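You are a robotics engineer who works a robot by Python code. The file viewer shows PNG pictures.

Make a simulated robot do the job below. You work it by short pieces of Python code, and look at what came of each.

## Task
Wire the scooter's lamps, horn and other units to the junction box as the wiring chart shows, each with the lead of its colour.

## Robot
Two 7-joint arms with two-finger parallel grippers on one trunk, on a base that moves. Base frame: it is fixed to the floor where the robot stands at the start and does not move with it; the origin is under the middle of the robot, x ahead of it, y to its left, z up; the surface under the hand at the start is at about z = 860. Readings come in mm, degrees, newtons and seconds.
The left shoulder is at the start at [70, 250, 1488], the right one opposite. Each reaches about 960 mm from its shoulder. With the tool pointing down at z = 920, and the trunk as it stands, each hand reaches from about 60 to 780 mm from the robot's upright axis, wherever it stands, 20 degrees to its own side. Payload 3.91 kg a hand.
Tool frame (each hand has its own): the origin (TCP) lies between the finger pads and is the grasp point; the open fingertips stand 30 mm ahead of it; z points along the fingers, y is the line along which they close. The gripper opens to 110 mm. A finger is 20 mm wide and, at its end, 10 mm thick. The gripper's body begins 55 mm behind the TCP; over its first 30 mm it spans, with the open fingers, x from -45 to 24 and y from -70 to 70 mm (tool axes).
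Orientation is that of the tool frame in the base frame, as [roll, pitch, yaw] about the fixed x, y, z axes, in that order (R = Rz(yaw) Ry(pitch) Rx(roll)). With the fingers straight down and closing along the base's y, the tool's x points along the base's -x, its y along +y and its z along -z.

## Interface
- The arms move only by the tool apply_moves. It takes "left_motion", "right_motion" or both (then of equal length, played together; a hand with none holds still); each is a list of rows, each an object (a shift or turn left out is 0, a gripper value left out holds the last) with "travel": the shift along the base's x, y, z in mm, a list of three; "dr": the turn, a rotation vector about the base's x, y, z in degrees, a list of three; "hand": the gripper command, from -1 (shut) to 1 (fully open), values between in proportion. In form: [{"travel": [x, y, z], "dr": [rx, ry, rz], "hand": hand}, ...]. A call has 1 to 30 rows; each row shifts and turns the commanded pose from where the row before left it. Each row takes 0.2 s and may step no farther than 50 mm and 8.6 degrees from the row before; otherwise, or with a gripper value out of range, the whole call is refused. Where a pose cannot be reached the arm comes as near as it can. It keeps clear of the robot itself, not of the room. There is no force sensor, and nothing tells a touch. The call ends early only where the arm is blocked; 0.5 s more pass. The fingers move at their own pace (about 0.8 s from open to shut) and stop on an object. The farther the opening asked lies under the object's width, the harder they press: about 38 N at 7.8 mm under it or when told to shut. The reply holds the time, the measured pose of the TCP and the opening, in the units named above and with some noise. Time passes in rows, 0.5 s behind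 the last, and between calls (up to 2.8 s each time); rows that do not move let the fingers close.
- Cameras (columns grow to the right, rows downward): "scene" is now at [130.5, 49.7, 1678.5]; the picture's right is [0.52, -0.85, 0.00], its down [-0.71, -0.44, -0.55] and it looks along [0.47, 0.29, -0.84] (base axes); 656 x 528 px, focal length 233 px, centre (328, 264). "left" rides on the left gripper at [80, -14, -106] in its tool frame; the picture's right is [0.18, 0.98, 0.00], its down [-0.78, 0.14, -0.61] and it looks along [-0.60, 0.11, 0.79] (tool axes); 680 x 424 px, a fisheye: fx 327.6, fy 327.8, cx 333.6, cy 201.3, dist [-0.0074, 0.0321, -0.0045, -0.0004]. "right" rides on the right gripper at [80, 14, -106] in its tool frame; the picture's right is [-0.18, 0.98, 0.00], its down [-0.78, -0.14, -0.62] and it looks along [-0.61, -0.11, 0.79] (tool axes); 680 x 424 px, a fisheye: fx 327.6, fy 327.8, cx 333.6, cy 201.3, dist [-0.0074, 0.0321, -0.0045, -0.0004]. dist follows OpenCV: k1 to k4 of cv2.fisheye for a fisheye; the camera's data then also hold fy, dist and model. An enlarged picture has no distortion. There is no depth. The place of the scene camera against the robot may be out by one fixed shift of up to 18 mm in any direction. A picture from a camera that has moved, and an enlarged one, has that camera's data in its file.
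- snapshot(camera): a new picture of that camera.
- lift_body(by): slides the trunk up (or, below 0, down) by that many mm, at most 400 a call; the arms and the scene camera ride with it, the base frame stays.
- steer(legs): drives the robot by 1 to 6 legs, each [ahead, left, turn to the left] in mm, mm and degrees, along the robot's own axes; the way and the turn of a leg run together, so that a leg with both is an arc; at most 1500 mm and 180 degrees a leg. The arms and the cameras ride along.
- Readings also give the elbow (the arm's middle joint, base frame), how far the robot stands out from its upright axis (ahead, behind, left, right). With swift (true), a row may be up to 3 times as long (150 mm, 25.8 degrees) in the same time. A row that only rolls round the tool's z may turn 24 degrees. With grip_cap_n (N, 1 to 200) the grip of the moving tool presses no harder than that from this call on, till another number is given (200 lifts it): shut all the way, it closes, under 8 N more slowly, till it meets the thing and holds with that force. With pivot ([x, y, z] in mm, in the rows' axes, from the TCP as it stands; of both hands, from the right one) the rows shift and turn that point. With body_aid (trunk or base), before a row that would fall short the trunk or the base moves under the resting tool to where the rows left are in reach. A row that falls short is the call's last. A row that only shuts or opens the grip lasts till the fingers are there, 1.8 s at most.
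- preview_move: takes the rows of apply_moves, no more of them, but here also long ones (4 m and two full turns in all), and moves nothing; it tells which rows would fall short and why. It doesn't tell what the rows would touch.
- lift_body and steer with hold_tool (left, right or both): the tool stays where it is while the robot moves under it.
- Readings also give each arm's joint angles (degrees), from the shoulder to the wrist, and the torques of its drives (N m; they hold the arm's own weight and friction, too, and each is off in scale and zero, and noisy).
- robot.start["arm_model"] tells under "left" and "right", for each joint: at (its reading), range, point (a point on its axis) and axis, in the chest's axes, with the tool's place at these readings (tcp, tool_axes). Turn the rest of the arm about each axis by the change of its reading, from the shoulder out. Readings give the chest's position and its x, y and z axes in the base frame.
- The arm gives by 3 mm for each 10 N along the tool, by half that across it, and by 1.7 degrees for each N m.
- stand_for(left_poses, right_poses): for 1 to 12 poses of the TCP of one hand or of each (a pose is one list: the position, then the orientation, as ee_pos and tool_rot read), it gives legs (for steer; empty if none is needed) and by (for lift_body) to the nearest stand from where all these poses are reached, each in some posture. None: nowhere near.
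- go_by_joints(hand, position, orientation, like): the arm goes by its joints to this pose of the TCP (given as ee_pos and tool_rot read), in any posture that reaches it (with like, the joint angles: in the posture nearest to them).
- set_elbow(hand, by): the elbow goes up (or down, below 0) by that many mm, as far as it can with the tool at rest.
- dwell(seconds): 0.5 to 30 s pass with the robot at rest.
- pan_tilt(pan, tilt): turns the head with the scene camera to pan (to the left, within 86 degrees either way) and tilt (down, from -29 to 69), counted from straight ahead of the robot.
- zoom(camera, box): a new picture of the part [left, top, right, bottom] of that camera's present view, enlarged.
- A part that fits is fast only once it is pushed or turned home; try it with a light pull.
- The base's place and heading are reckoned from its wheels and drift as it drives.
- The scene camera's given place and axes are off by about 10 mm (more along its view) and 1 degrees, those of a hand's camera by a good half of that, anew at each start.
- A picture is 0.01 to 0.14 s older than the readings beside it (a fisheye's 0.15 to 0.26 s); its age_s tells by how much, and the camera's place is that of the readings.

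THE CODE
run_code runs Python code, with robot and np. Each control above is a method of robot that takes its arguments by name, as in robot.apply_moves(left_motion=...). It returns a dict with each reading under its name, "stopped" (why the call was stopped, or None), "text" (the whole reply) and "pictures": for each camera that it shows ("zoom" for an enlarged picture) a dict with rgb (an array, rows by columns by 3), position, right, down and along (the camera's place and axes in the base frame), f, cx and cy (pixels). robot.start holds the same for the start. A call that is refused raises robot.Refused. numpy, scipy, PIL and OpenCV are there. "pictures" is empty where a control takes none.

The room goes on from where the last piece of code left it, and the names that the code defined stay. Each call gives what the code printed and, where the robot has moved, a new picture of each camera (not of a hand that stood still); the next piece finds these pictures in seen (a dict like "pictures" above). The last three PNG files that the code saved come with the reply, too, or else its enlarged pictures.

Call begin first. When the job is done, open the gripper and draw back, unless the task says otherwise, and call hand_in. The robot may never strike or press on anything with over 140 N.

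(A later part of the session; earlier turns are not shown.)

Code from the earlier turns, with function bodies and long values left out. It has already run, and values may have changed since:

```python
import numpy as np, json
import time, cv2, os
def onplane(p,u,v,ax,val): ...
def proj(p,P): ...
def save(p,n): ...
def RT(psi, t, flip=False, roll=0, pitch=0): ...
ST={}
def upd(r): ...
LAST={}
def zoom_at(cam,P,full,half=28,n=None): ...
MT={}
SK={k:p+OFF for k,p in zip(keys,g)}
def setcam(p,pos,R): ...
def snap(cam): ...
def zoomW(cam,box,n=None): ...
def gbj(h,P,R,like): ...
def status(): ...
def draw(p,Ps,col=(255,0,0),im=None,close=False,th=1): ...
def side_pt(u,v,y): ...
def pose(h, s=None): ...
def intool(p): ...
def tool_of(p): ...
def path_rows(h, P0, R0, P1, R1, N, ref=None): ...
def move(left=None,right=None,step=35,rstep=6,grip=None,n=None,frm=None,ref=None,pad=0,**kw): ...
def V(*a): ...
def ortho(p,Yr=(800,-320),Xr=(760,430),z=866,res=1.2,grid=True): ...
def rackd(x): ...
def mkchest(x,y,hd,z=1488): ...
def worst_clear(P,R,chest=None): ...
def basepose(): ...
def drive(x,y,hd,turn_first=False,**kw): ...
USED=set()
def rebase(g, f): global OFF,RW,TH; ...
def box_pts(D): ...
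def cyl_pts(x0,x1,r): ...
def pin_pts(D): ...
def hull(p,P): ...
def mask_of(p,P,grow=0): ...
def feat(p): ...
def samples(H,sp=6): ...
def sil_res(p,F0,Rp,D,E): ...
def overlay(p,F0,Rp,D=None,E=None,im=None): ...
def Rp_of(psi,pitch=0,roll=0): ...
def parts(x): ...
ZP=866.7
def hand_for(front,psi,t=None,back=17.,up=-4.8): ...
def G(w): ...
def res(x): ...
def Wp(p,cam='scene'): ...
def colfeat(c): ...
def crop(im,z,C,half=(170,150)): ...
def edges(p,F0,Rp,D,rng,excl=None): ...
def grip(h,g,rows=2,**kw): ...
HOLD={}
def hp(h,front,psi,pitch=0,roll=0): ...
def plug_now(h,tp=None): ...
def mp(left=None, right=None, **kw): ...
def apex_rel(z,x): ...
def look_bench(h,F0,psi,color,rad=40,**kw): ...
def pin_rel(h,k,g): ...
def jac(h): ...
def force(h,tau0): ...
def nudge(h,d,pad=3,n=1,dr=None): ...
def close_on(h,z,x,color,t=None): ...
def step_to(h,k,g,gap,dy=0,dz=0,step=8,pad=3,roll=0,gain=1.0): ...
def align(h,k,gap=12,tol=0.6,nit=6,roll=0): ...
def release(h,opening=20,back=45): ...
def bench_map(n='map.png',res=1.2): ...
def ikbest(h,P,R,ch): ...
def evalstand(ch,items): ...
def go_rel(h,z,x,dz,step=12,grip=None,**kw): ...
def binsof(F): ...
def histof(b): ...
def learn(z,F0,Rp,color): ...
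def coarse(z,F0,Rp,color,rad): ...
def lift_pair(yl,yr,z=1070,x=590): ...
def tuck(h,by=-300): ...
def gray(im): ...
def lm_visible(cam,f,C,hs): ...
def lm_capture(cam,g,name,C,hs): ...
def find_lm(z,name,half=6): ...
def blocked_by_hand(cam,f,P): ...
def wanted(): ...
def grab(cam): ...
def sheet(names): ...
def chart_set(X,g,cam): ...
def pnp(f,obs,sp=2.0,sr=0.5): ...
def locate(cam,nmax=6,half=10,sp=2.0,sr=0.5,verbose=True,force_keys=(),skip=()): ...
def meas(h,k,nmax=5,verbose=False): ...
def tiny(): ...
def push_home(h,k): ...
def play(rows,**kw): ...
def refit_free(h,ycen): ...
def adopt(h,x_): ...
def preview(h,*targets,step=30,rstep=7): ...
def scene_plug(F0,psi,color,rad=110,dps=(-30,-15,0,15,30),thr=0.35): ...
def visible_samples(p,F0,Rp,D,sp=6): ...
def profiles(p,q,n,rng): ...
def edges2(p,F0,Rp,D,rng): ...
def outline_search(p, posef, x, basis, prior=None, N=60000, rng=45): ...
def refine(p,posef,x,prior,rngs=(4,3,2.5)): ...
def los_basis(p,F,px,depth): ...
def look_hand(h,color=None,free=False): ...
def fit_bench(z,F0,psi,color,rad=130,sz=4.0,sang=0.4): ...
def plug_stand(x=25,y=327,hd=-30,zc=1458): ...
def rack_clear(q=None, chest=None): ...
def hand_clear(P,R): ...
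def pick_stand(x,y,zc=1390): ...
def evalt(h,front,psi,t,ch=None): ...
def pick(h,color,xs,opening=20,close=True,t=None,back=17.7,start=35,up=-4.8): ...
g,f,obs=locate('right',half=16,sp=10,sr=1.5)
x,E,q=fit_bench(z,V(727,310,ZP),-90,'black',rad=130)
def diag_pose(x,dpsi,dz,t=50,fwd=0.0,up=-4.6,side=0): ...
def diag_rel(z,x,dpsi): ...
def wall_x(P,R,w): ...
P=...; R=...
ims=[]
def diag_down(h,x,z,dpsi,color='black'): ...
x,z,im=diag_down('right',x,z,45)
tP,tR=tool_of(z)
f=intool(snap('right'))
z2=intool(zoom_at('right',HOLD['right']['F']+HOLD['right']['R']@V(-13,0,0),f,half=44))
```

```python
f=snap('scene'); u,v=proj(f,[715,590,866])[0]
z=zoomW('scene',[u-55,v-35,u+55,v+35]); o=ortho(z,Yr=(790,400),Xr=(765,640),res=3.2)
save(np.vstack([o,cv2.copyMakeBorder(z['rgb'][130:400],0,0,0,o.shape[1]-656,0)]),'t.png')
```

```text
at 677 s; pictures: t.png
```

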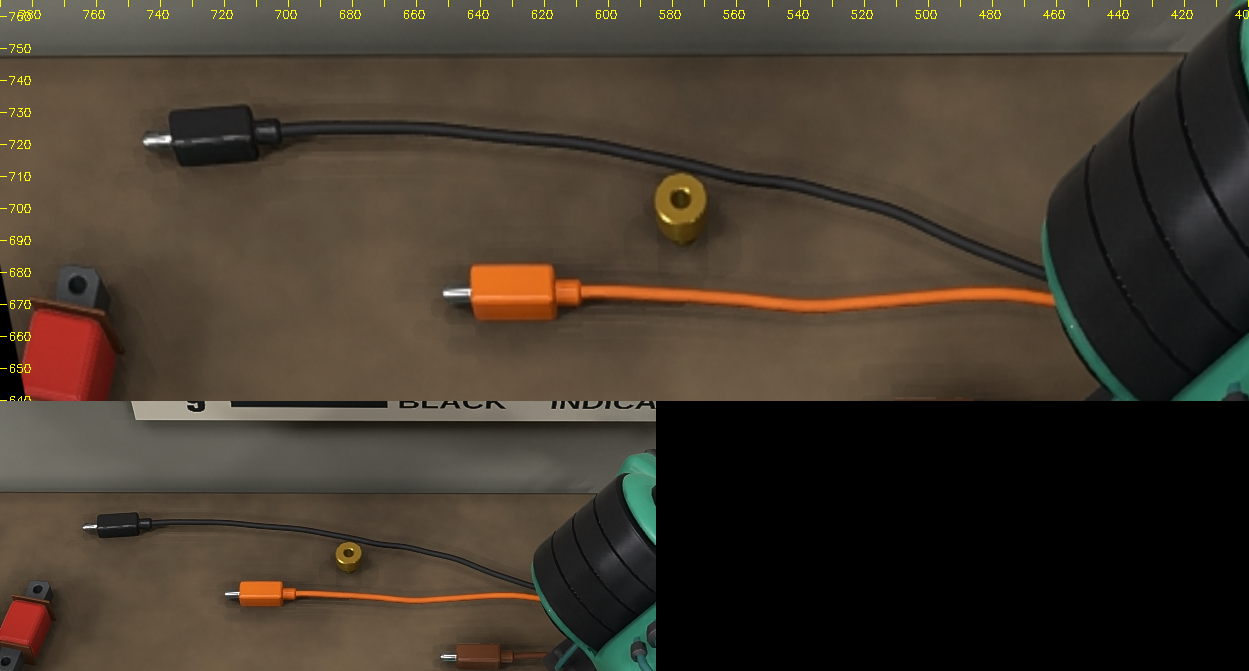

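```python
tiny()
Rn=RT(0,50).T; HOLD['right']=dict(F=V(10,0,30)+Rn@V(13,-0.5,4.5),R=Rn,t=50,color='black')
move(left=(V(560,800,985),RT(-25,45)),grip={'left':G(90)})
F,a=plug_now('right'); print(F,a)
mp(right=(F+V(-8,3,30),a[2]-5),step=10)
mp(right=((700,322,935),-68),step=12,rstep=5)
mp(right=((698,326,990),-72),step=15,pad=3); status()
def side_view():
    f=snap('left'); u,v=proj(f,[715,600,900])[0]; z=zoomW('left',[u-110,max(v-110,0),u+110,v+110])
    f=snap('scene'); u,v=proj(f,[715,590,866])[0]; z2=zoomW('scene',[u-55,v-45,u+55,v+45])
    save(np.hstack([cv2.resize(z['rgb'][::-1,::-1],(528,528)),z2['rgb']]),'t.png'); return z,z2
zv=side_view()
```

```text
[733.22 317.28 868.85] [ -0.06  -0.3  -42.73]
left P [559.6 799.6 985.3] rpy [179.9  45.1 155.3] w 90.0 q [ -6.  49. -22. 123.  28. -48.  18.] el [ 140. 1068. 1124.]
right P [ 688.5  353.5 1012.6] rpy [-179.9   49.9  108.1] w 10.9 q [  22.  -10.  -21.   85.  -53. -106.   78.] el [ 318.  348. 1034.]
chest [  83.  523. 1390.] t 684.7 stopped None rack 555
at 685 s; pictures: scene, right, left, t.png
```

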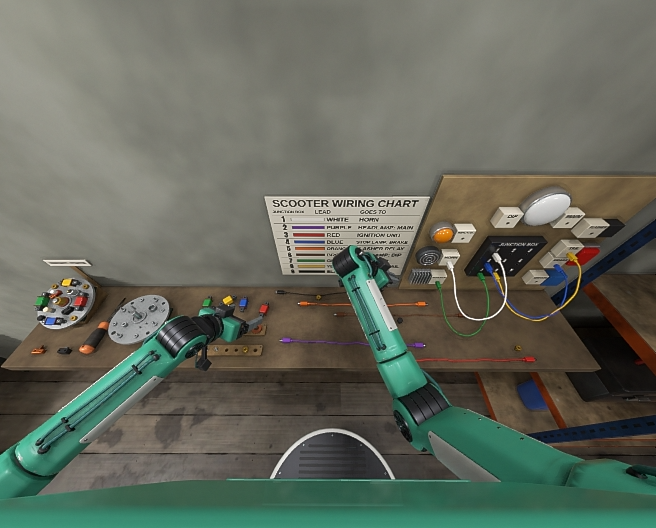

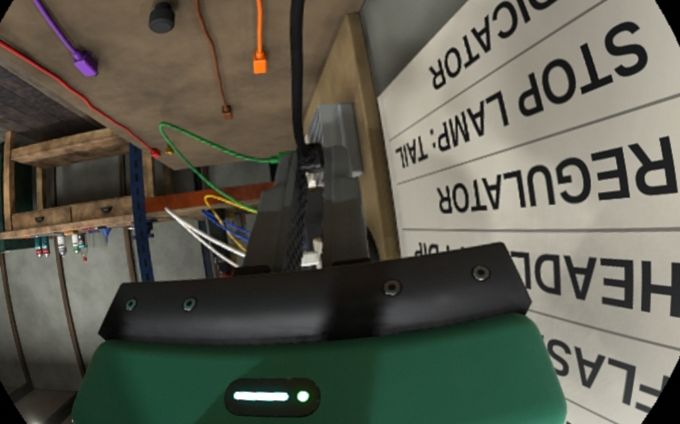

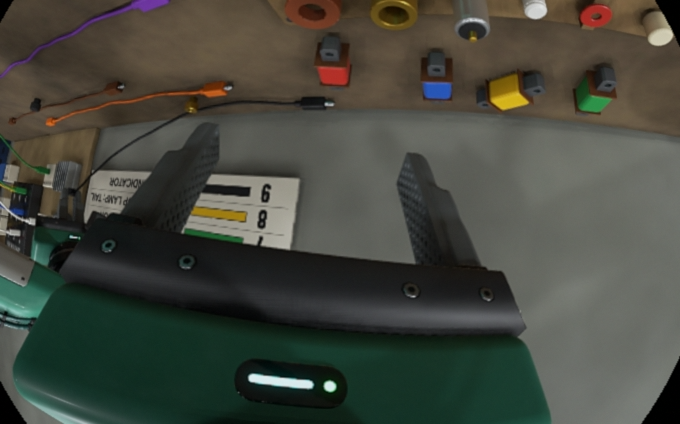

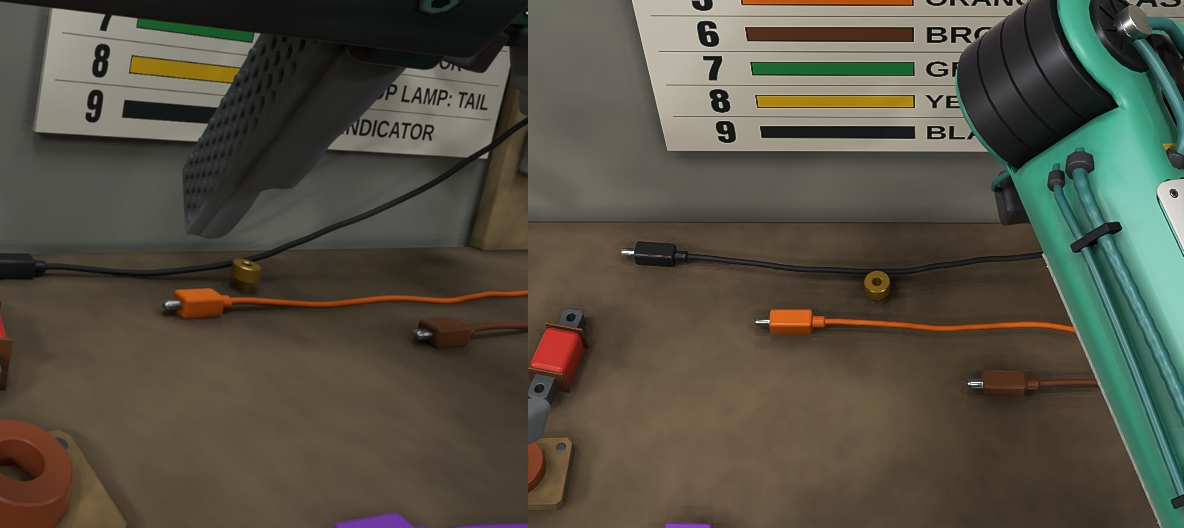

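```python
tiny()
upd(robot.lift_body(by=100,hold_tool='both'))
mp(right=((704,342,1050),-68),step=12)
mp(right=((706,372,1100),-64),step=12,pad=3); status(); print(wall_x(*pose('right'),11))
zv=side_view()
```

```text
left P [559.7 798.3 985.7] rpy [179.9  45.1 155.3] w 90.0 q [ -7.  44. -27. 109.  24. -36.  14.] el [ 130. 1041. 1195.]
right P [ 692.5  396.8 1122.2] rpy [-179.7   50.2  116.5] w 10.9 q [  24.   -9.  -29.   85.  -48. -106.   77.] el [ 324.  340. 1139.]
chest [  84.  523. 1489.] t 690.1 stopped None rack 556
(np.float64(719.4612654242599), np.float64(731.3071990939791))
at 690 s; pictures: scene, right, t.png
```

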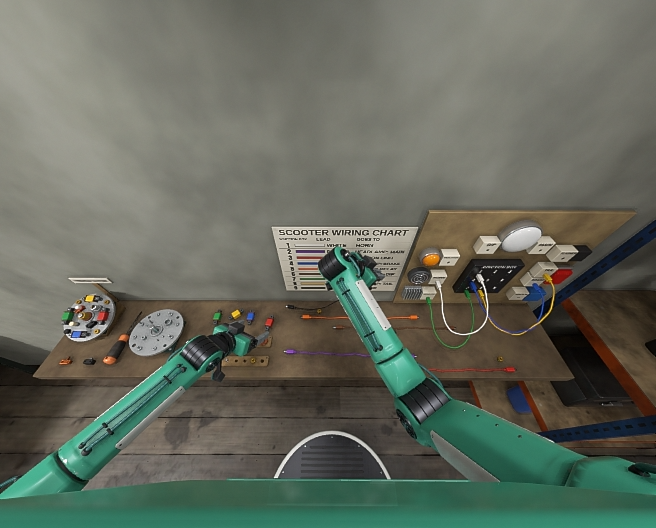

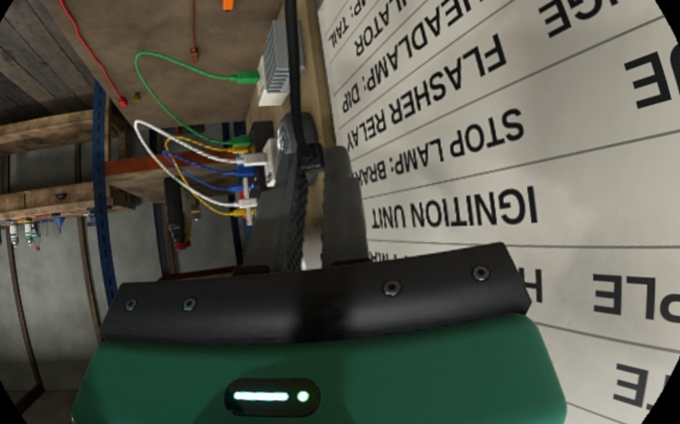

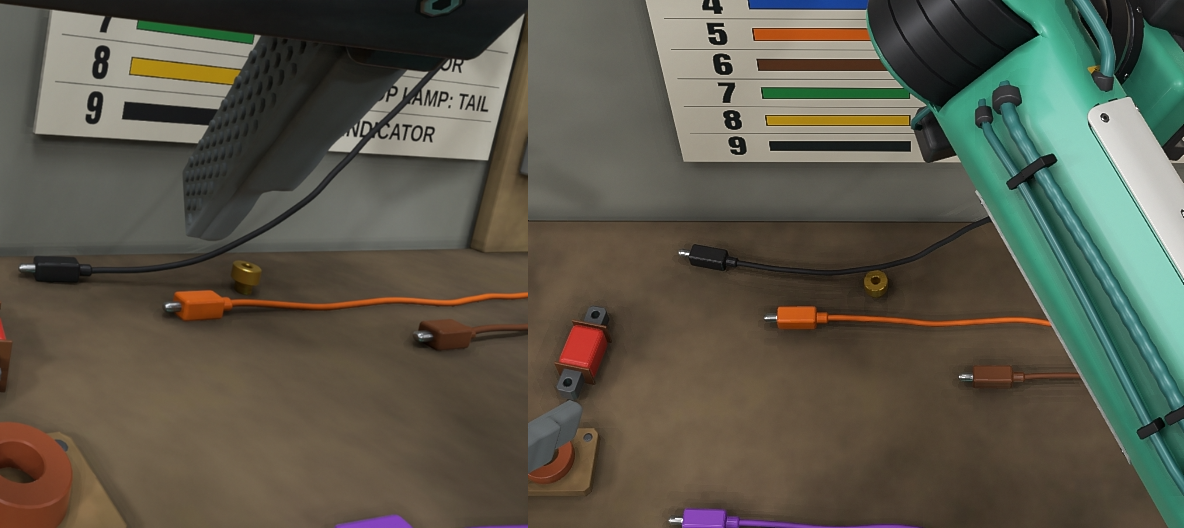

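```python
tiny()
mp(right=((712,415,1145),-52),step=12,pad=3); status()
xl,im=scene_plug((726,708,ZP),78,'black',thr=0.2)
ps=min(xl[3],50); print('hand heading',ps)
x=np.r_[xl[:3],xl[3],0,0]; dpsi=ps-xl[3]
T1=hand_for(V(650,720,ZP+110),30,48); T2=diag_pose(x,dpsi,38,t=48,fwd=-3); print(wall_x(*T2,27))
print(preview('left',T1,T2,diag_pose(x,dpsi,0,t=48,fwd=-3)))
zv=side_view()
```

```text
left P [559.8 798.3 985.7] rpy [179.9  45.1 155.3] w 90.0 q [ -7.  44. -27. 109.  24. -36.  14.] el [ 130. 1041. 1195.]
right P [ 695.5  439.6 1166.7] rpy [179.9  49.7 127.9] w 10.9 q [  25.  -10.  -32.   90.  -46. -105.   68.] el [ 327.  351. 1143.]
chest [  84.  524. 1489.] t 692.2 stopped None rack 556
scene black [724.7 705.9 866.7  78. ] score 0.64
hand heading 50
(np.float64(746.6865404410507), np.float64(736.9071713302302))
every row is in reach
at 692 s; pictures: scene, right, t.png
```

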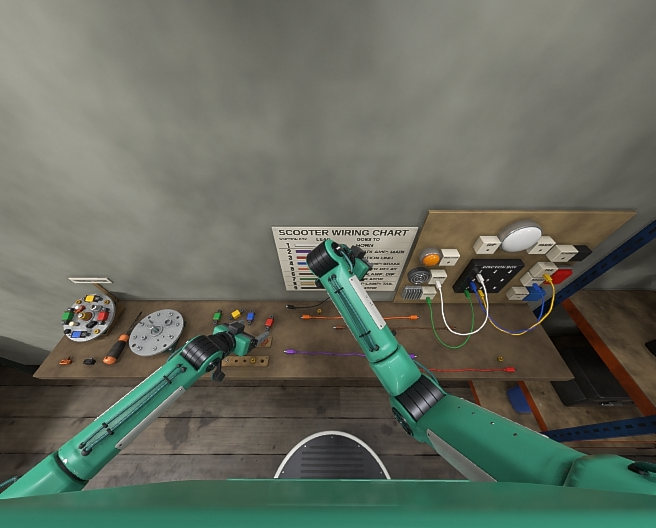

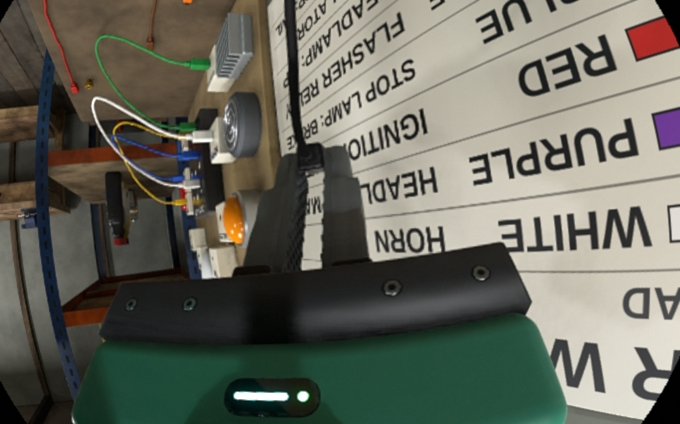

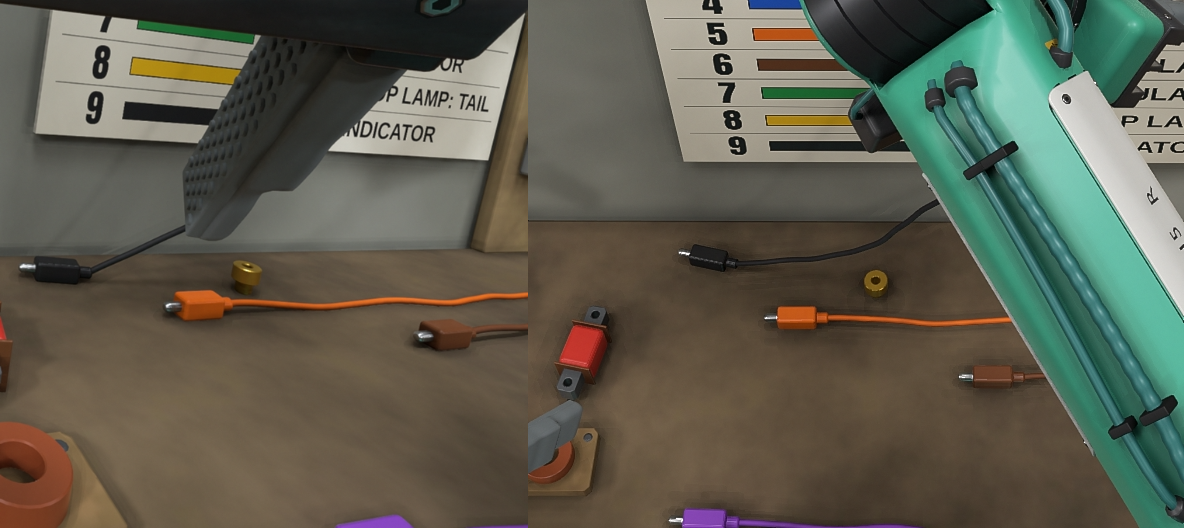

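```python
tiny()
def diag_pose(x,dpsi,dz,t=48,fwd=-4.0,up=-4.6,side=0):
    c=x[:3]+Rp_of(x[3])@V(-13,0,0); ps=x[3]+dpsi
    return hand_for(c+V(0,0,dz)+Rp_of(ps)@V(0,side,0),ps,t,back=-fwd,up=up)
dpsi=-23
move(left=hand_for(V(640,760,ZP+120),25,48),grip={'left':G(25)},rstep=7)
move(left=hand_for(V(700,725,ZP+60),48,48),rstep=7,step=20)
P,R=diag_pose(x,dpsi,36); print(wall_x(P,R,25)); move(left=(P,R),step=12,pad=3); status(); ims=[]
x,z,im=look_bench('left',x[:3],x[3],'black',rad=130); ims.append(im); print(diag_rel(z,x,dpsi)); save(np.hstack(ims),'t.png')
if LAST['qual'][2]>0.6:
    dpsi=max(54-x[3],-30); P,R=diag_pose(x,dpsi,15); print(dpsi,wall_x(P,R,25)); move(left=(P,R),frm={'left':tool_of(z)},step=8,pad=3)
    x,z,im=look_bench('left',x[:3],x[3],'black',rad=60); ims.append(im); print(diag_rel(z,x,dpsi))
save(np.hstack(ims),'t.png')
```

```text
(np.float64(745.8234059054384), np.float64(742.4604087328048))
left P [709.7 675.8 925.8] rpy [-179.8   48.2 -124.5] w 24.8 q [ 20.  -6. -26.  62. -45. -78.  90.] el [ 298.  721. 1122.]
right P [ 696.2  439.4 1166.3] rpy [179.9  49.6 127.8] w 10.9 q [  25.  -10.  -32.   91.  -46. -105.   68.] el [ 330.  351. 1142.]
chest [  85.  521. 1490.] t 700.2 stopped None rack 553
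left black plug [725.9 705.5 868.   76.5   0.   -0. ] q [131.     0.31   0.96] apex [-17.4   3.7  30.5] dyaw -21.1
[-5.53  1.66 30.54]
-22.499449544236143 (np.float64(746.5779076228733), np.float64(742.0798418138006))
left black plug [725.7 705.1 868.   76.3   0.4  -0.1] q [134.     0.31   0.87] apex [-17.1   1.4  10.4] dyaw -22.3
[-4.3  -0.27 10.4 ]
at 702 s; pictures: scene, left, t.png
```

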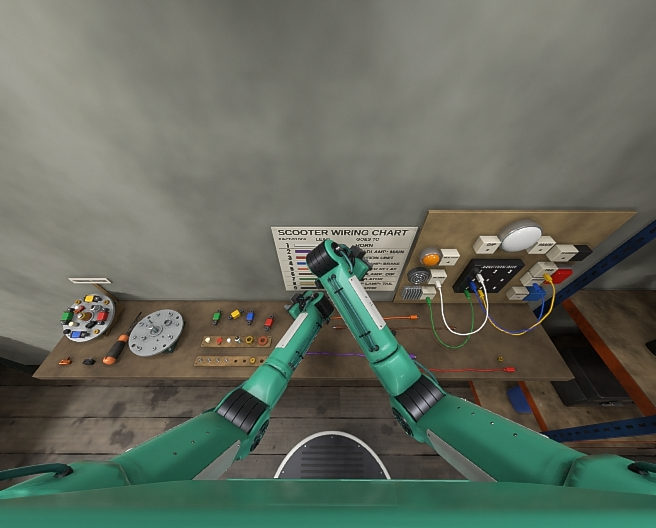

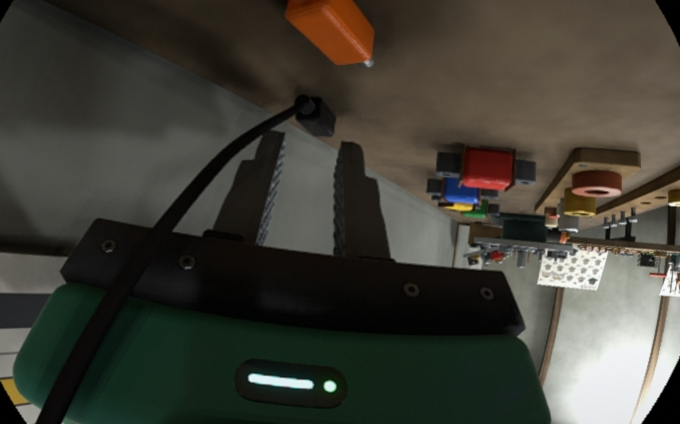

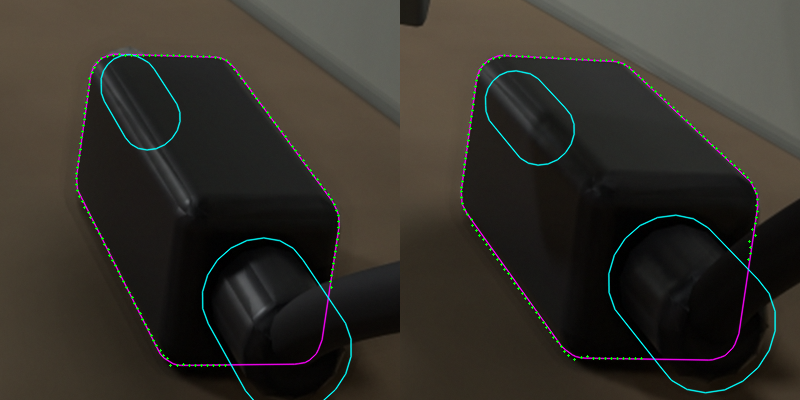

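```python
tiny()
x,z,im=diag_down('left',x,z,dpsi); ims=[im]
grip('left',-1,rows=4)
Rn=RT(0,48).T; HOLD['left']=dict(F=V(10,0,30)+Rn@V(17,0.06,5),R=Rn,t=48,color='black')
F,a=plug_now('left'); print(F,a,ST['left_gripper_width'])
mp(left=(F+V(-6,0,45),a[2]),step=12,pad=3)
def hand_search(h,pr=6,dr=3):
    H=HOLD[h]; f=snap(h); z=intool(zoom_at(h,H['F']+H['R']@V(-13,0,0),intool(f),half=44)); Rn=RT(0,H['t']).T; posef=lambda x:(x[:3],Rn@Rp_of(*x[3:]))
    x=np.r_[H['F'],H.get('ang',np.zeros(3))]; yc=dict(left=0.06,right=-0.52)[h]; los=Rn.T@(H['F']-MT[h]['tf']); los/=los[0]
    for s in(1,0.4):
        basis=[np.r_[Rn@V(0,0.12,0),0,0,0],np.r_[Rn@V(0,0,1.5*s),0,0,0],np.r_[Rn@V(dr,0,dr*los[2])*s,0,0,0],np.r_[Rn@V(0,0,-20*np.radians(pr*s)),0,pr*s,0]]
        x,bs=outline_search(z,posef,x,basis,N=60000,rng=70)
    x,E,q=refine(z,posef,x,lambda x:np.r_[(x[1]-yc)/0.08,x[3]/0.4,x[5]/0.6])
    print(h,'search: front',Rn.T@(x[:3]-V(10,0,30)),'y/p/r',np.round(x[3:],1),'q',np.round(q,2))
    return x,crop(overlay(z,*posef(x),E=E),z,x[:3]+Rn@V(-13,0,0),(200,200))
xL,im=hand_search('left'); ims.append(im); xR,im=hand_search('right',pr=9); ims.append(im); save(np.hstack(ims),'t.png')
```

```text
left black plug [726.6 706.  868.   75.6   0.2  -0. ] q [134.     0.47   0.8 ] apex [-16.8   1.7   2.6] dyaw -22.2
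  rel [-4.19  0.08  2.55]
left black plug [724.3 704.5 867.7  75.5  -0.2  -0.3] q [136.     0.53   0.75] apex [-13.4   0.6  -3.2] dyaw -22.0
  rel [-0.61  0.35 -3.22]
left black plug [725.2 704.6 867.1  75.6   0.2   0.2] q [133.     0.32   0.87] apex [-18.9   2.1  -3.6] dyaw -22.7
  rel [-6.25 -0.29 -3.64]
[729.63 700.45 868.68] [ 0.    0.3  52.75] 10.8
left search: front [20.92  0.05  3.65] y/p/r [-0.   2.4  0. ] q [57.    0.24  0.97]
right search: front [18.01 -0.53  3.47] y/p/r [0.  2.8 0.2] q [51.    0.36  0.85]
at 708 s; pictures: scene, left, t.png
```

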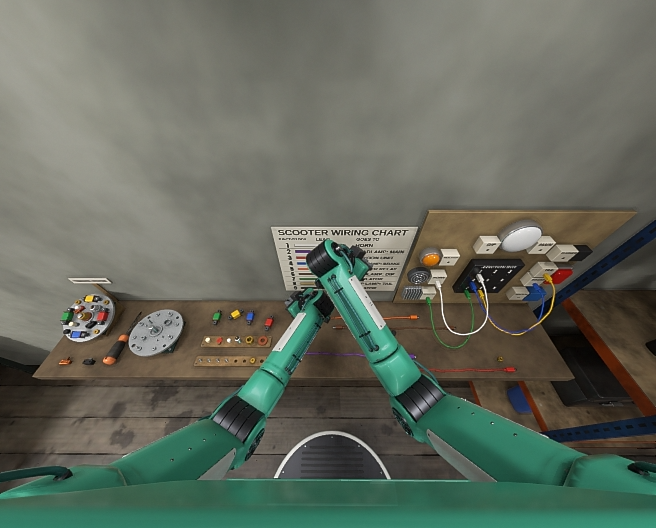

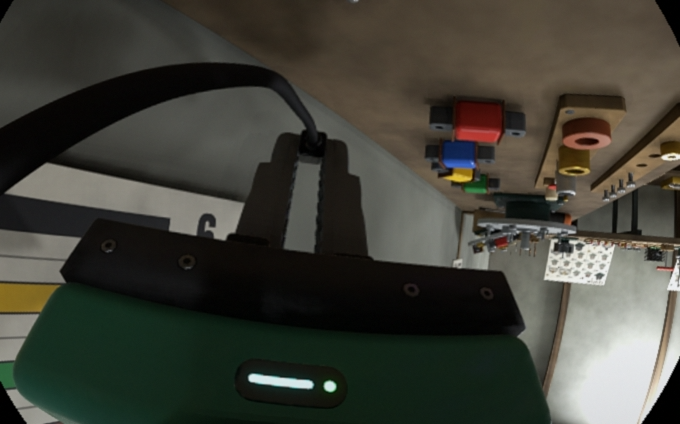

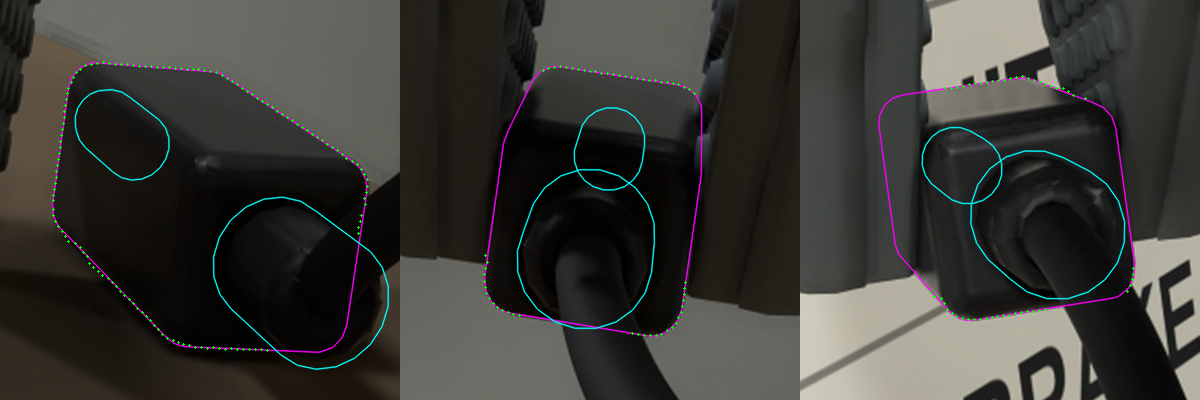

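```python
tiny(); adopt('left',xL); adopt('right',xR)
mp(left=((700,725,990),45),right=((690,410,1140),-45),step=20)
mp(left=((640,650,1110),10),right=((640,390,1130),-10),step=25)
mp(left=((620,420,1160),0),right=((620,190,1160),0),step=30,pad=2)
f=snap('scene'); u,v=proj(f,[690,600,866])[0]; z=zoomW('scene',[u-55,v-35,u+55,v+35]); o=ortho(z,Yr=(790,400),Xr=(765,640),res=3.2)
ims=[look_hand('left'),look_hand('right')]
save(np.vstack([o,cv2.copyMakeBorder(np.hstack(ims),0,0,0,o.shape[1]-800,0)]),'t.png')
plug_stand(40,340,-20,1450); status()
g,f,obs=locate('right',half=16,sp=10,sr=1.5); rebase(g,f)
```

```text
Traceback (most recent call last):
  File "code101", line 3, in <module>
    mp(left=((700,725,990),45),right=((690,410,1140),-45),step=20)
    ~~^^^^^^^^^^^^^^^^^^^^^^^^^^^^^^^^^^^^^^^^^^^^^^^^^^^^^^^^^^^^
  File "code42", line 9, in mp
    return move(**tg,ref=V(0,0,25),**kw)
  File "code31", line 33, in move
    return play(rows,**kw)
  File "code70", line 16, in play
    if short: raise RuntimeError('SHORT '+' | '.join(short))
              ^^^^^^^^^^^^^^^^^^^^^^^^^^^^^^^^^^^^^^^^^^^^^^
RuntimeError: SHORT left hand out of reach, approached as far as the arm can: row 5 (row 5: the arm would meet the other arm; short by 7.0 mm and 1.0 degrees)
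at 710 s; pictures: scene, right, left, t.png
```

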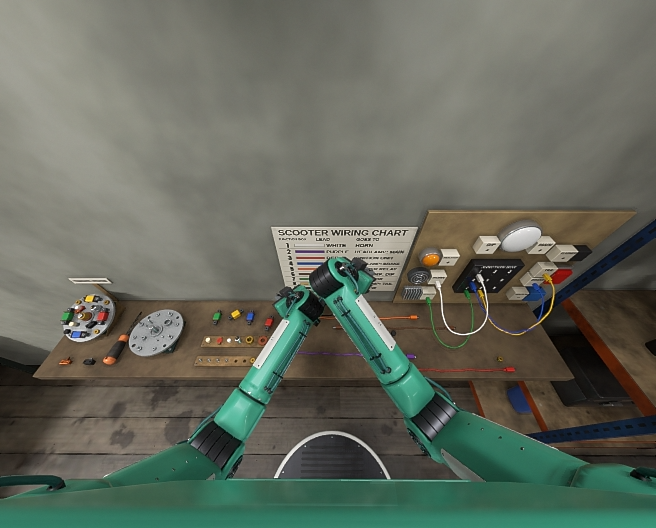

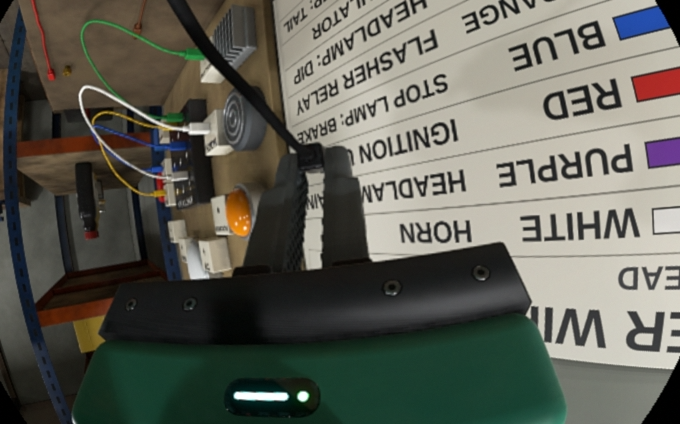

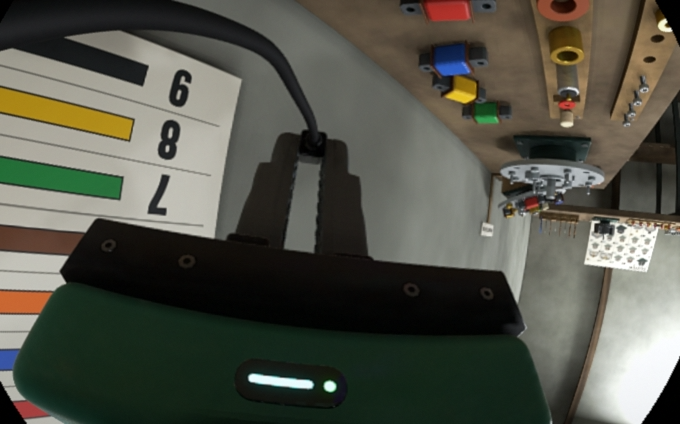

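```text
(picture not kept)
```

```python
tiny()
F,a=plug_now('left'); Fr,ar=plug_now('right'); print(F,a,Fr,ar)
mp(left=(F+V(-15,-10,0),20),right=(Fr+V(-15,5,0),-22),step=20,rstep=5)
mp(left=((640,650,1110),5),right=((640,390,1130),-5),step=25)
mp(left=((620,420,1160),0),right=((620,190,1160),0),step=30,pad=2)
f=snap('scene'); u,v=proj(f,[690,600,866])[0]; z=zoomW('scene',[u-55,v-35,u+55,v+35]); o=ortho(z,Yr=(790,400),Xr=(765,640),res=3.2)
ims=[look_hand('left'),look_hand('right')]
save(np.vstack([o,cv2.copyMakeBorder(np.hstack(ims),0,0,0,o.shape[1]-800,0)]),'t.png')
plug_stand(40,340,-20,1450); status()
g,f,obs=locate('right',half=16,sp=10,sr=1.5); rebase(g,f)
```

```text
[702.95 722.71 985.15] [-0.15  0.08 45.39] [ 688.56  411.14 1142.  ] [  0.29   0.08 -44.84]
left black in hand: front [21.03  0.06  3.62] y/p/r [0.1 2.3 0.1] q [57.    0.25  0.96] w 10.8
right black in hand: front [18.08 -0.54  3.35] y/p/r [0.1 3.2 0.2] q [55.    0.43  0.88] w 10.9
base (array([ 41.04, 341.34]), np.float64(-0.054777727096475104)) None
base (array([ 47.74, 342.68]), np.float64(-20.154777727096473)) None
left P [ 584.6  418.6 1183. ] rpy [179.7  50.5 179.4] w 10.8 q [  4.  25. -22. 138. -12. -97.  45.] el [ 296.  686. 1088.]
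right P [ 582.6  189.4 1180.6] rpy [-179.    52.2 -179.9] w 10.9 q [ 26.   5. -48. 114.  -5. -82.  32.] el [ 189.   -2. 1098.]
chest [  47.  340. 1453.] t 726.7 stopped None rack 281
right pnp ['dip', 'hornR', 'j2', 'main', 'c6', 'd7'] d [ 2.35  2.46  0.4   0.01 -0.03  0.36] res [0.02 0.05 0.02 0.01 0.12 0.05] failed ['hornL', 'j9']
rebase: yaw 0.36 shift [2.35 2.46 0.4 ]
at 727 s; pictures: scene, right, left, t.png
```

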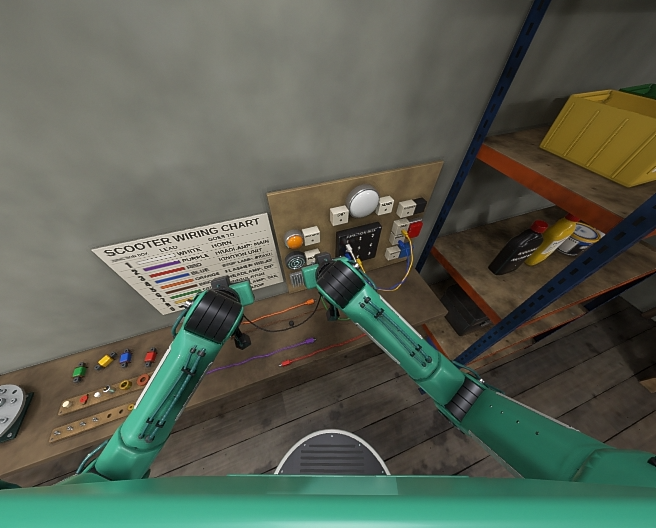

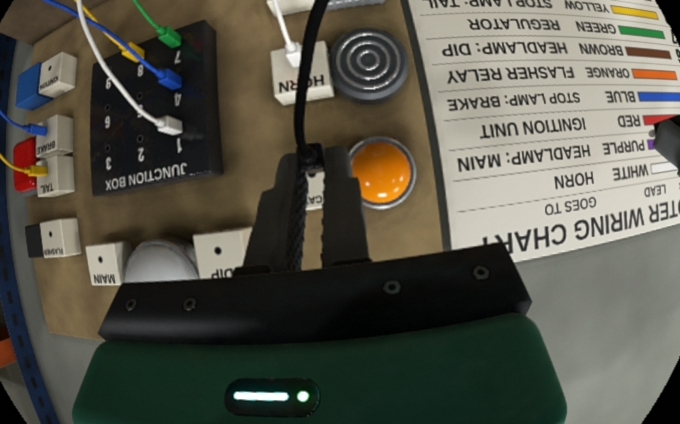

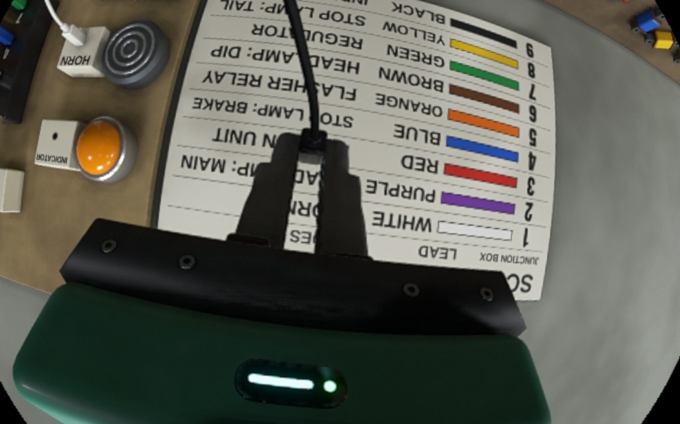

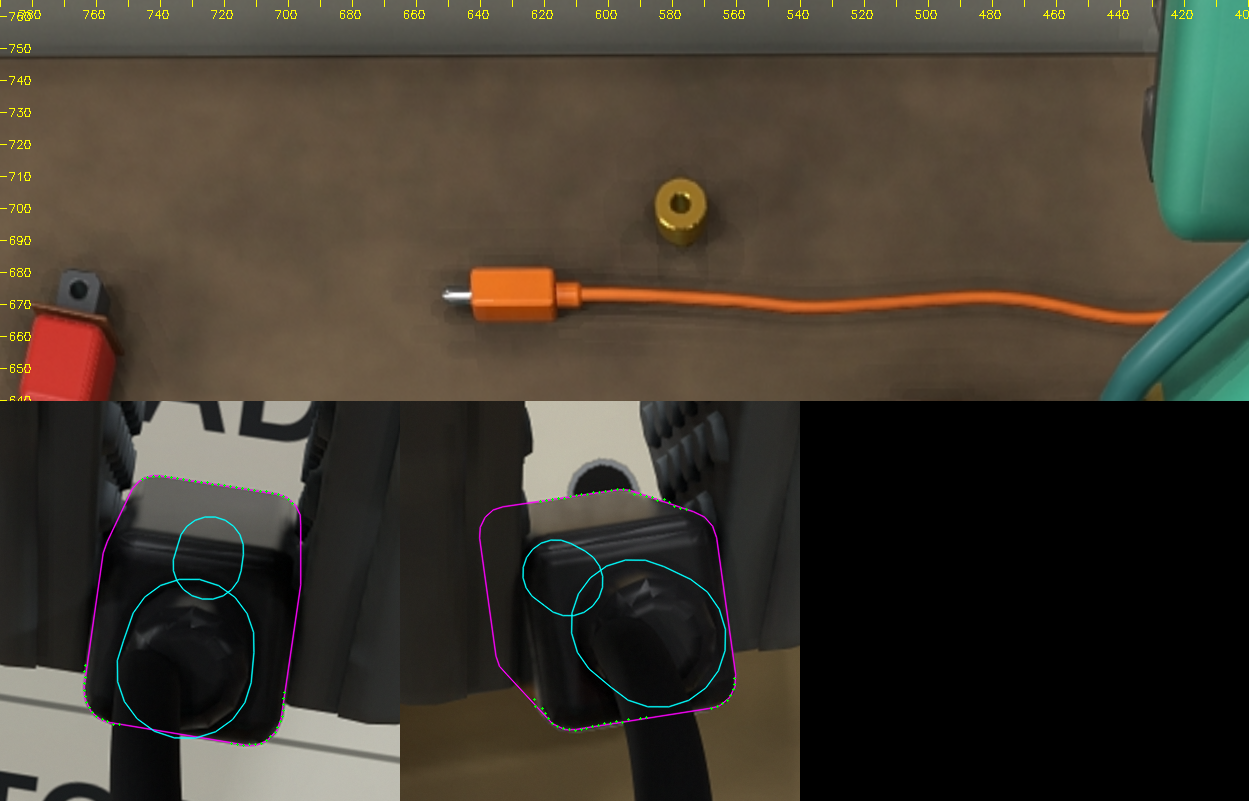

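```python
import inspect
tiny()
status()
print(HOLD, USED)
```

```text
left P [ 585.6  421.9 1183. ] rpy [179.7  50.5 179.8] w 10.8 q [  4.  25. -22. 138. -12. -97.  45.] el [ 296.  687. 1088.]
right P [ 585.1  192.7 1180.6] rpy [-179.    52.2 -179.5] w 10.9 q [ 26.   5. -48. 114.  -5. -82.  32.] el [ 193.   -1. 1098.]
chest [  48.  340. 1453.] t 726.7 stopped None rack 281
{'right': {'F': array([-4.19, -0.54, 41.7 ]), 'R': array([[-0.6, -0. , -0.8],
       [ 0. ,  1. , -0. ],
       [ 0.8, -0. , -0.6]]), 't': 50, 'color': 'black', 'F0': array([-4.23, -0.53, 41.57]), 'ang': array([0.08, 3.2 , 0.22]), 'q': (55, 0.42600027606653157, 0.875)}, 'left': {'F': array([-6.76,  0.06, 43.2 ]), 'R': array([[-0.64, -0.  , -0.77],
       [ 0.  ,  1.  , -0.  ],
       [ 0.77, -0.  , -0.64]]), 't': 48, 'color': 'black', 'F0': array([-6.72,  0.05, 43.11]), 'ang': array([0.07, 2.33, 0.13]), 'q': (57, 0.24597040889261734, 0.9649122807017544)}} {'j1', 'tail', 'j4', 'brake', 'j8', 'reg', 'horn', 'j7'}
at 727 s; pictures: t.png
```

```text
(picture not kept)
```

```python
print(plug_now('left'),plug_now('right'))
mp(left=((610,190,1160),0),right=((600,-30,1160),0),step=25,pad=1)
status()
mp(left=(SK['ind']+V(-45,0,0),0),step=20,pad=3)
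status()
im=look_hand('left'); save(im,'t.png')
```

```text
(array([ 623.25,  422.08, 1160.73]), array([ 0.32, -0.17,  0.1 ])) (array([ 620.59,  191.7 , 1158.33]), array([-0.39,  1.  , -0.22]))
left P [ 571.2  186.9 1182.8] rpy [-179.8   50.2  179.7] w 10.8 q [  21.   -1.  -44.  114.  -31. -104.   50.] el [ 340.  478. 1083.]
right P [ 563.6  -31.9 1182.9] rpy [-179.6   53.2 -179.8] w 10.9 q [ 22.  29. -29. 118.  21. -69.  22.] el [ 105. -144. 1130.]
chest [  48.  338. 1450.] t 730.0 stopped None rack 186
left P [ 631.6  172.1 1177.2] rpy [-180.    50.6 -179.7] w 10.8 q [ 26.  -2. -40. 105. -28. -98.  50.] el [ 364.  462. 1100.]
right P [ 563.2  -31.7 1183.1] rpy [-179.6   53.2 -179.8] w 10.9 q [ 22.  29. -29. 118.  21. -69.  22.] el [ 105. -144. 1130.]
chest [  48.  338. 1450.] t 731.5 stopped None rack 186
left black in hand: front [20.63  0.06  4.01] y/p/r [-0.1 -0.   0.4] q [60.    0.46  0.89] w 10.8
at 732 s; pictures: scene, right, left, t.png
```

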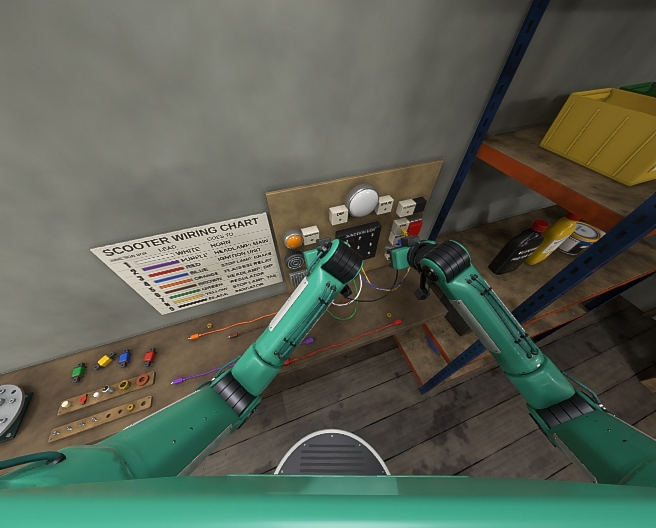

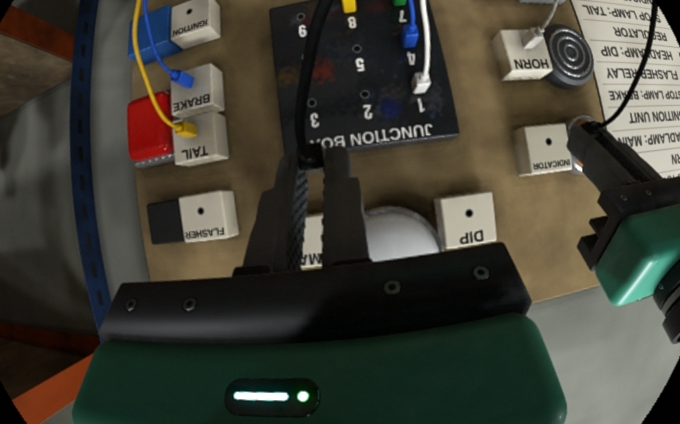

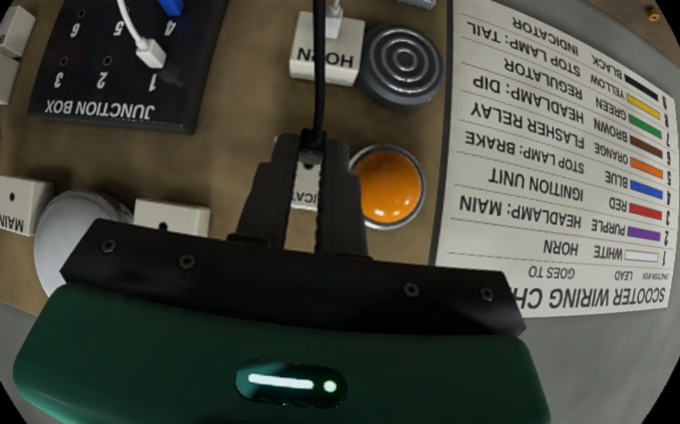

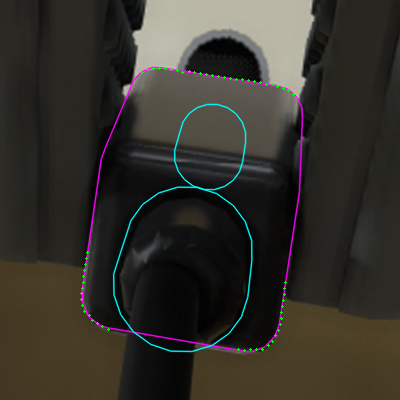

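```python
align('left','ind')
im=look_hand('left'); save(im,'t.png')
align('left','ind')
```

```text
left ind front [-45.33  -0.39   0.52] tip [-0.39  0.9 ] rpy [ 0.5 -2.4  0. ] hornL j2 mainL c6 jbL e0.27
left ind front [-12.21   0.15  -0.5 ] tip [ 0.18 -0.43] rpy [-0.1 -0.5  0.2] hornL jbL j3 c6 j2 e0.27
left black in hand: front [20.84  0.04  3.98] y/p/r [ 0.  -0.1  0.1] q [59.    0.49  0.83] w 10.8
left ind front [-12.     0.13  -0.53] tip [ 0.17 -0.44] rpy [-0.3 -0.6  0.3] hornL jbL j3 c6 j2 e0.27
at 733 s; pictures: scene, left, t.png
```

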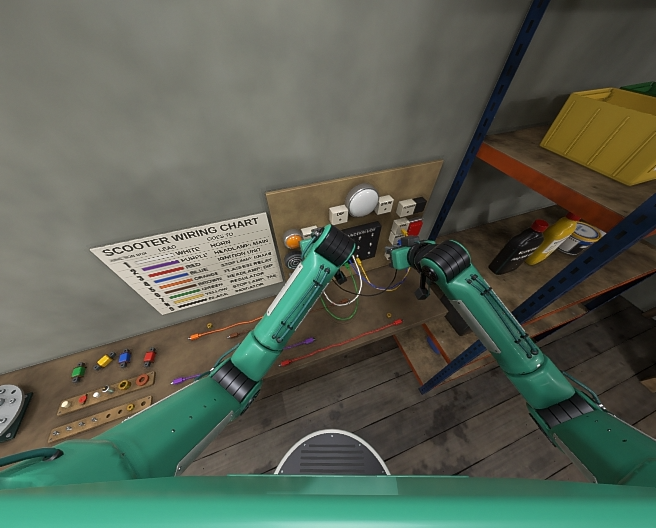

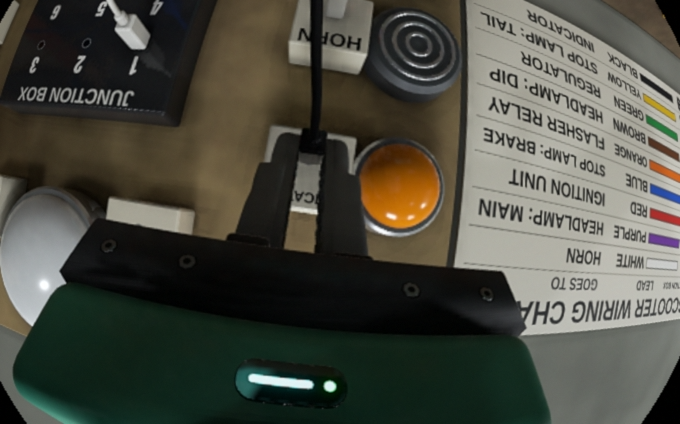

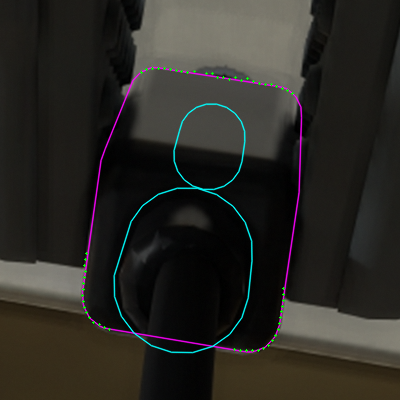

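```python
tiny(); push_home('left','ind'); im=look_hand('left'); save(im,'t.png')
```

```text
left ind front [-7.15  0.   -0.45] tip [ 0.05 -0.38] rpy [-0.3 -0.5  0.3] hornL jbL j3 c6 j2 e0.27
   cmd -5.5 force [ 2.7 -0.3  1. ]
left ind front [-4.14  0.14 -0.49] tip [ 0.19 -0.41] rpy [-0.3 -0.5  0.3] hornL jbL c6 jbR j2 e0.21
   cmd 0.5 force [ 8.7 -1.2  0.9]
left ind front [ 0.98  0.02 -0.36] tip [ 0.08 -0.36] rpy [-0.2 -0.   0.4] hornL jbL c6 j2 c0 e0.30
   cmd 4.5 force [ 8.1 -2.   1.3]
left ind front [ 1.13  0.02 -0.34] tip [ 0.07 -0.38] rpy [-0.2  0.2  0.3] hornL jbL c6 j2 c0 e0.30
   cmd 7.0 force [13.1 -2.2  1.9]
left ind front [ 1.02  0.04 -0.37] tip [ 0.09 -0.25] rpy [-0.4 -0.8  0.3] hornL jbL c6 j2 c0 e0.29
   pull test: moved -0.12 force [-5.4  0.6 -0.1]
left black in hand: front [21.04  0.05  3.96] y/p/r [ 0.  -0.4 -0. ] q [57.    0.44  0.93] w 10.8
at 740 s; pictures: scene, left, t.png
```

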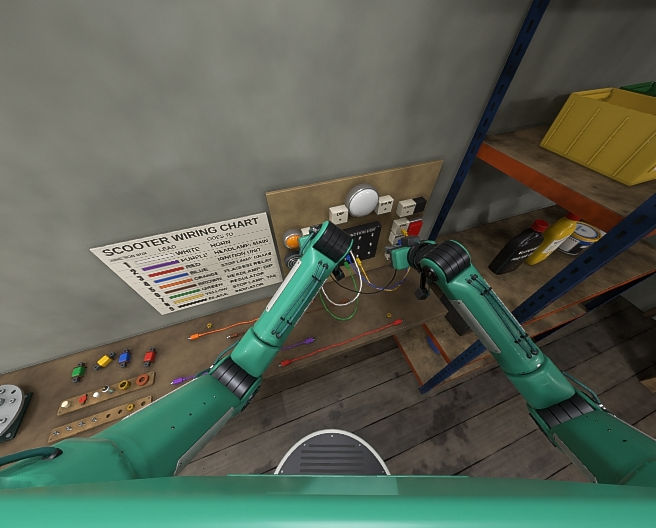

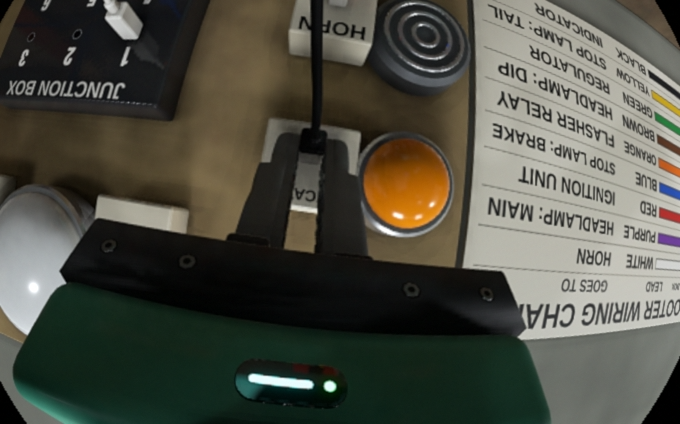

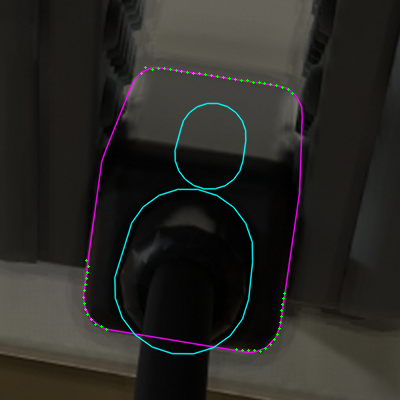

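```python
release('left',20,45)
P,R=pose('left'); move(left=(V(545,380,1200),R),step=30,pad=3); status()
s=snap('scene'); z=zoomW('scene',[290,170,450,330]) if False else None
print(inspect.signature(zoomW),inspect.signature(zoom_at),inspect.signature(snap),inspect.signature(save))
z=zoom_at('scene',V(640,0,1030),s,half=70); save(z['rgb'],'t.png')
```

```text
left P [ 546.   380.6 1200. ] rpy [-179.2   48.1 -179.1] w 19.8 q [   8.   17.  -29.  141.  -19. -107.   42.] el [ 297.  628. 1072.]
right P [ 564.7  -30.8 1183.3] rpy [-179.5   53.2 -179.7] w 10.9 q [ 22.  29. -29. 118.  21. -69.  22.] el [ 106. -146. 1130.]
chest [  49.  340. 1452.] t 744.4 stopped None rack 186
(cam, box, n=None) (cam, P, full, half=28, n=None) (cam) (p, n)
at 744 s; pictures: scene, left, t.png
```

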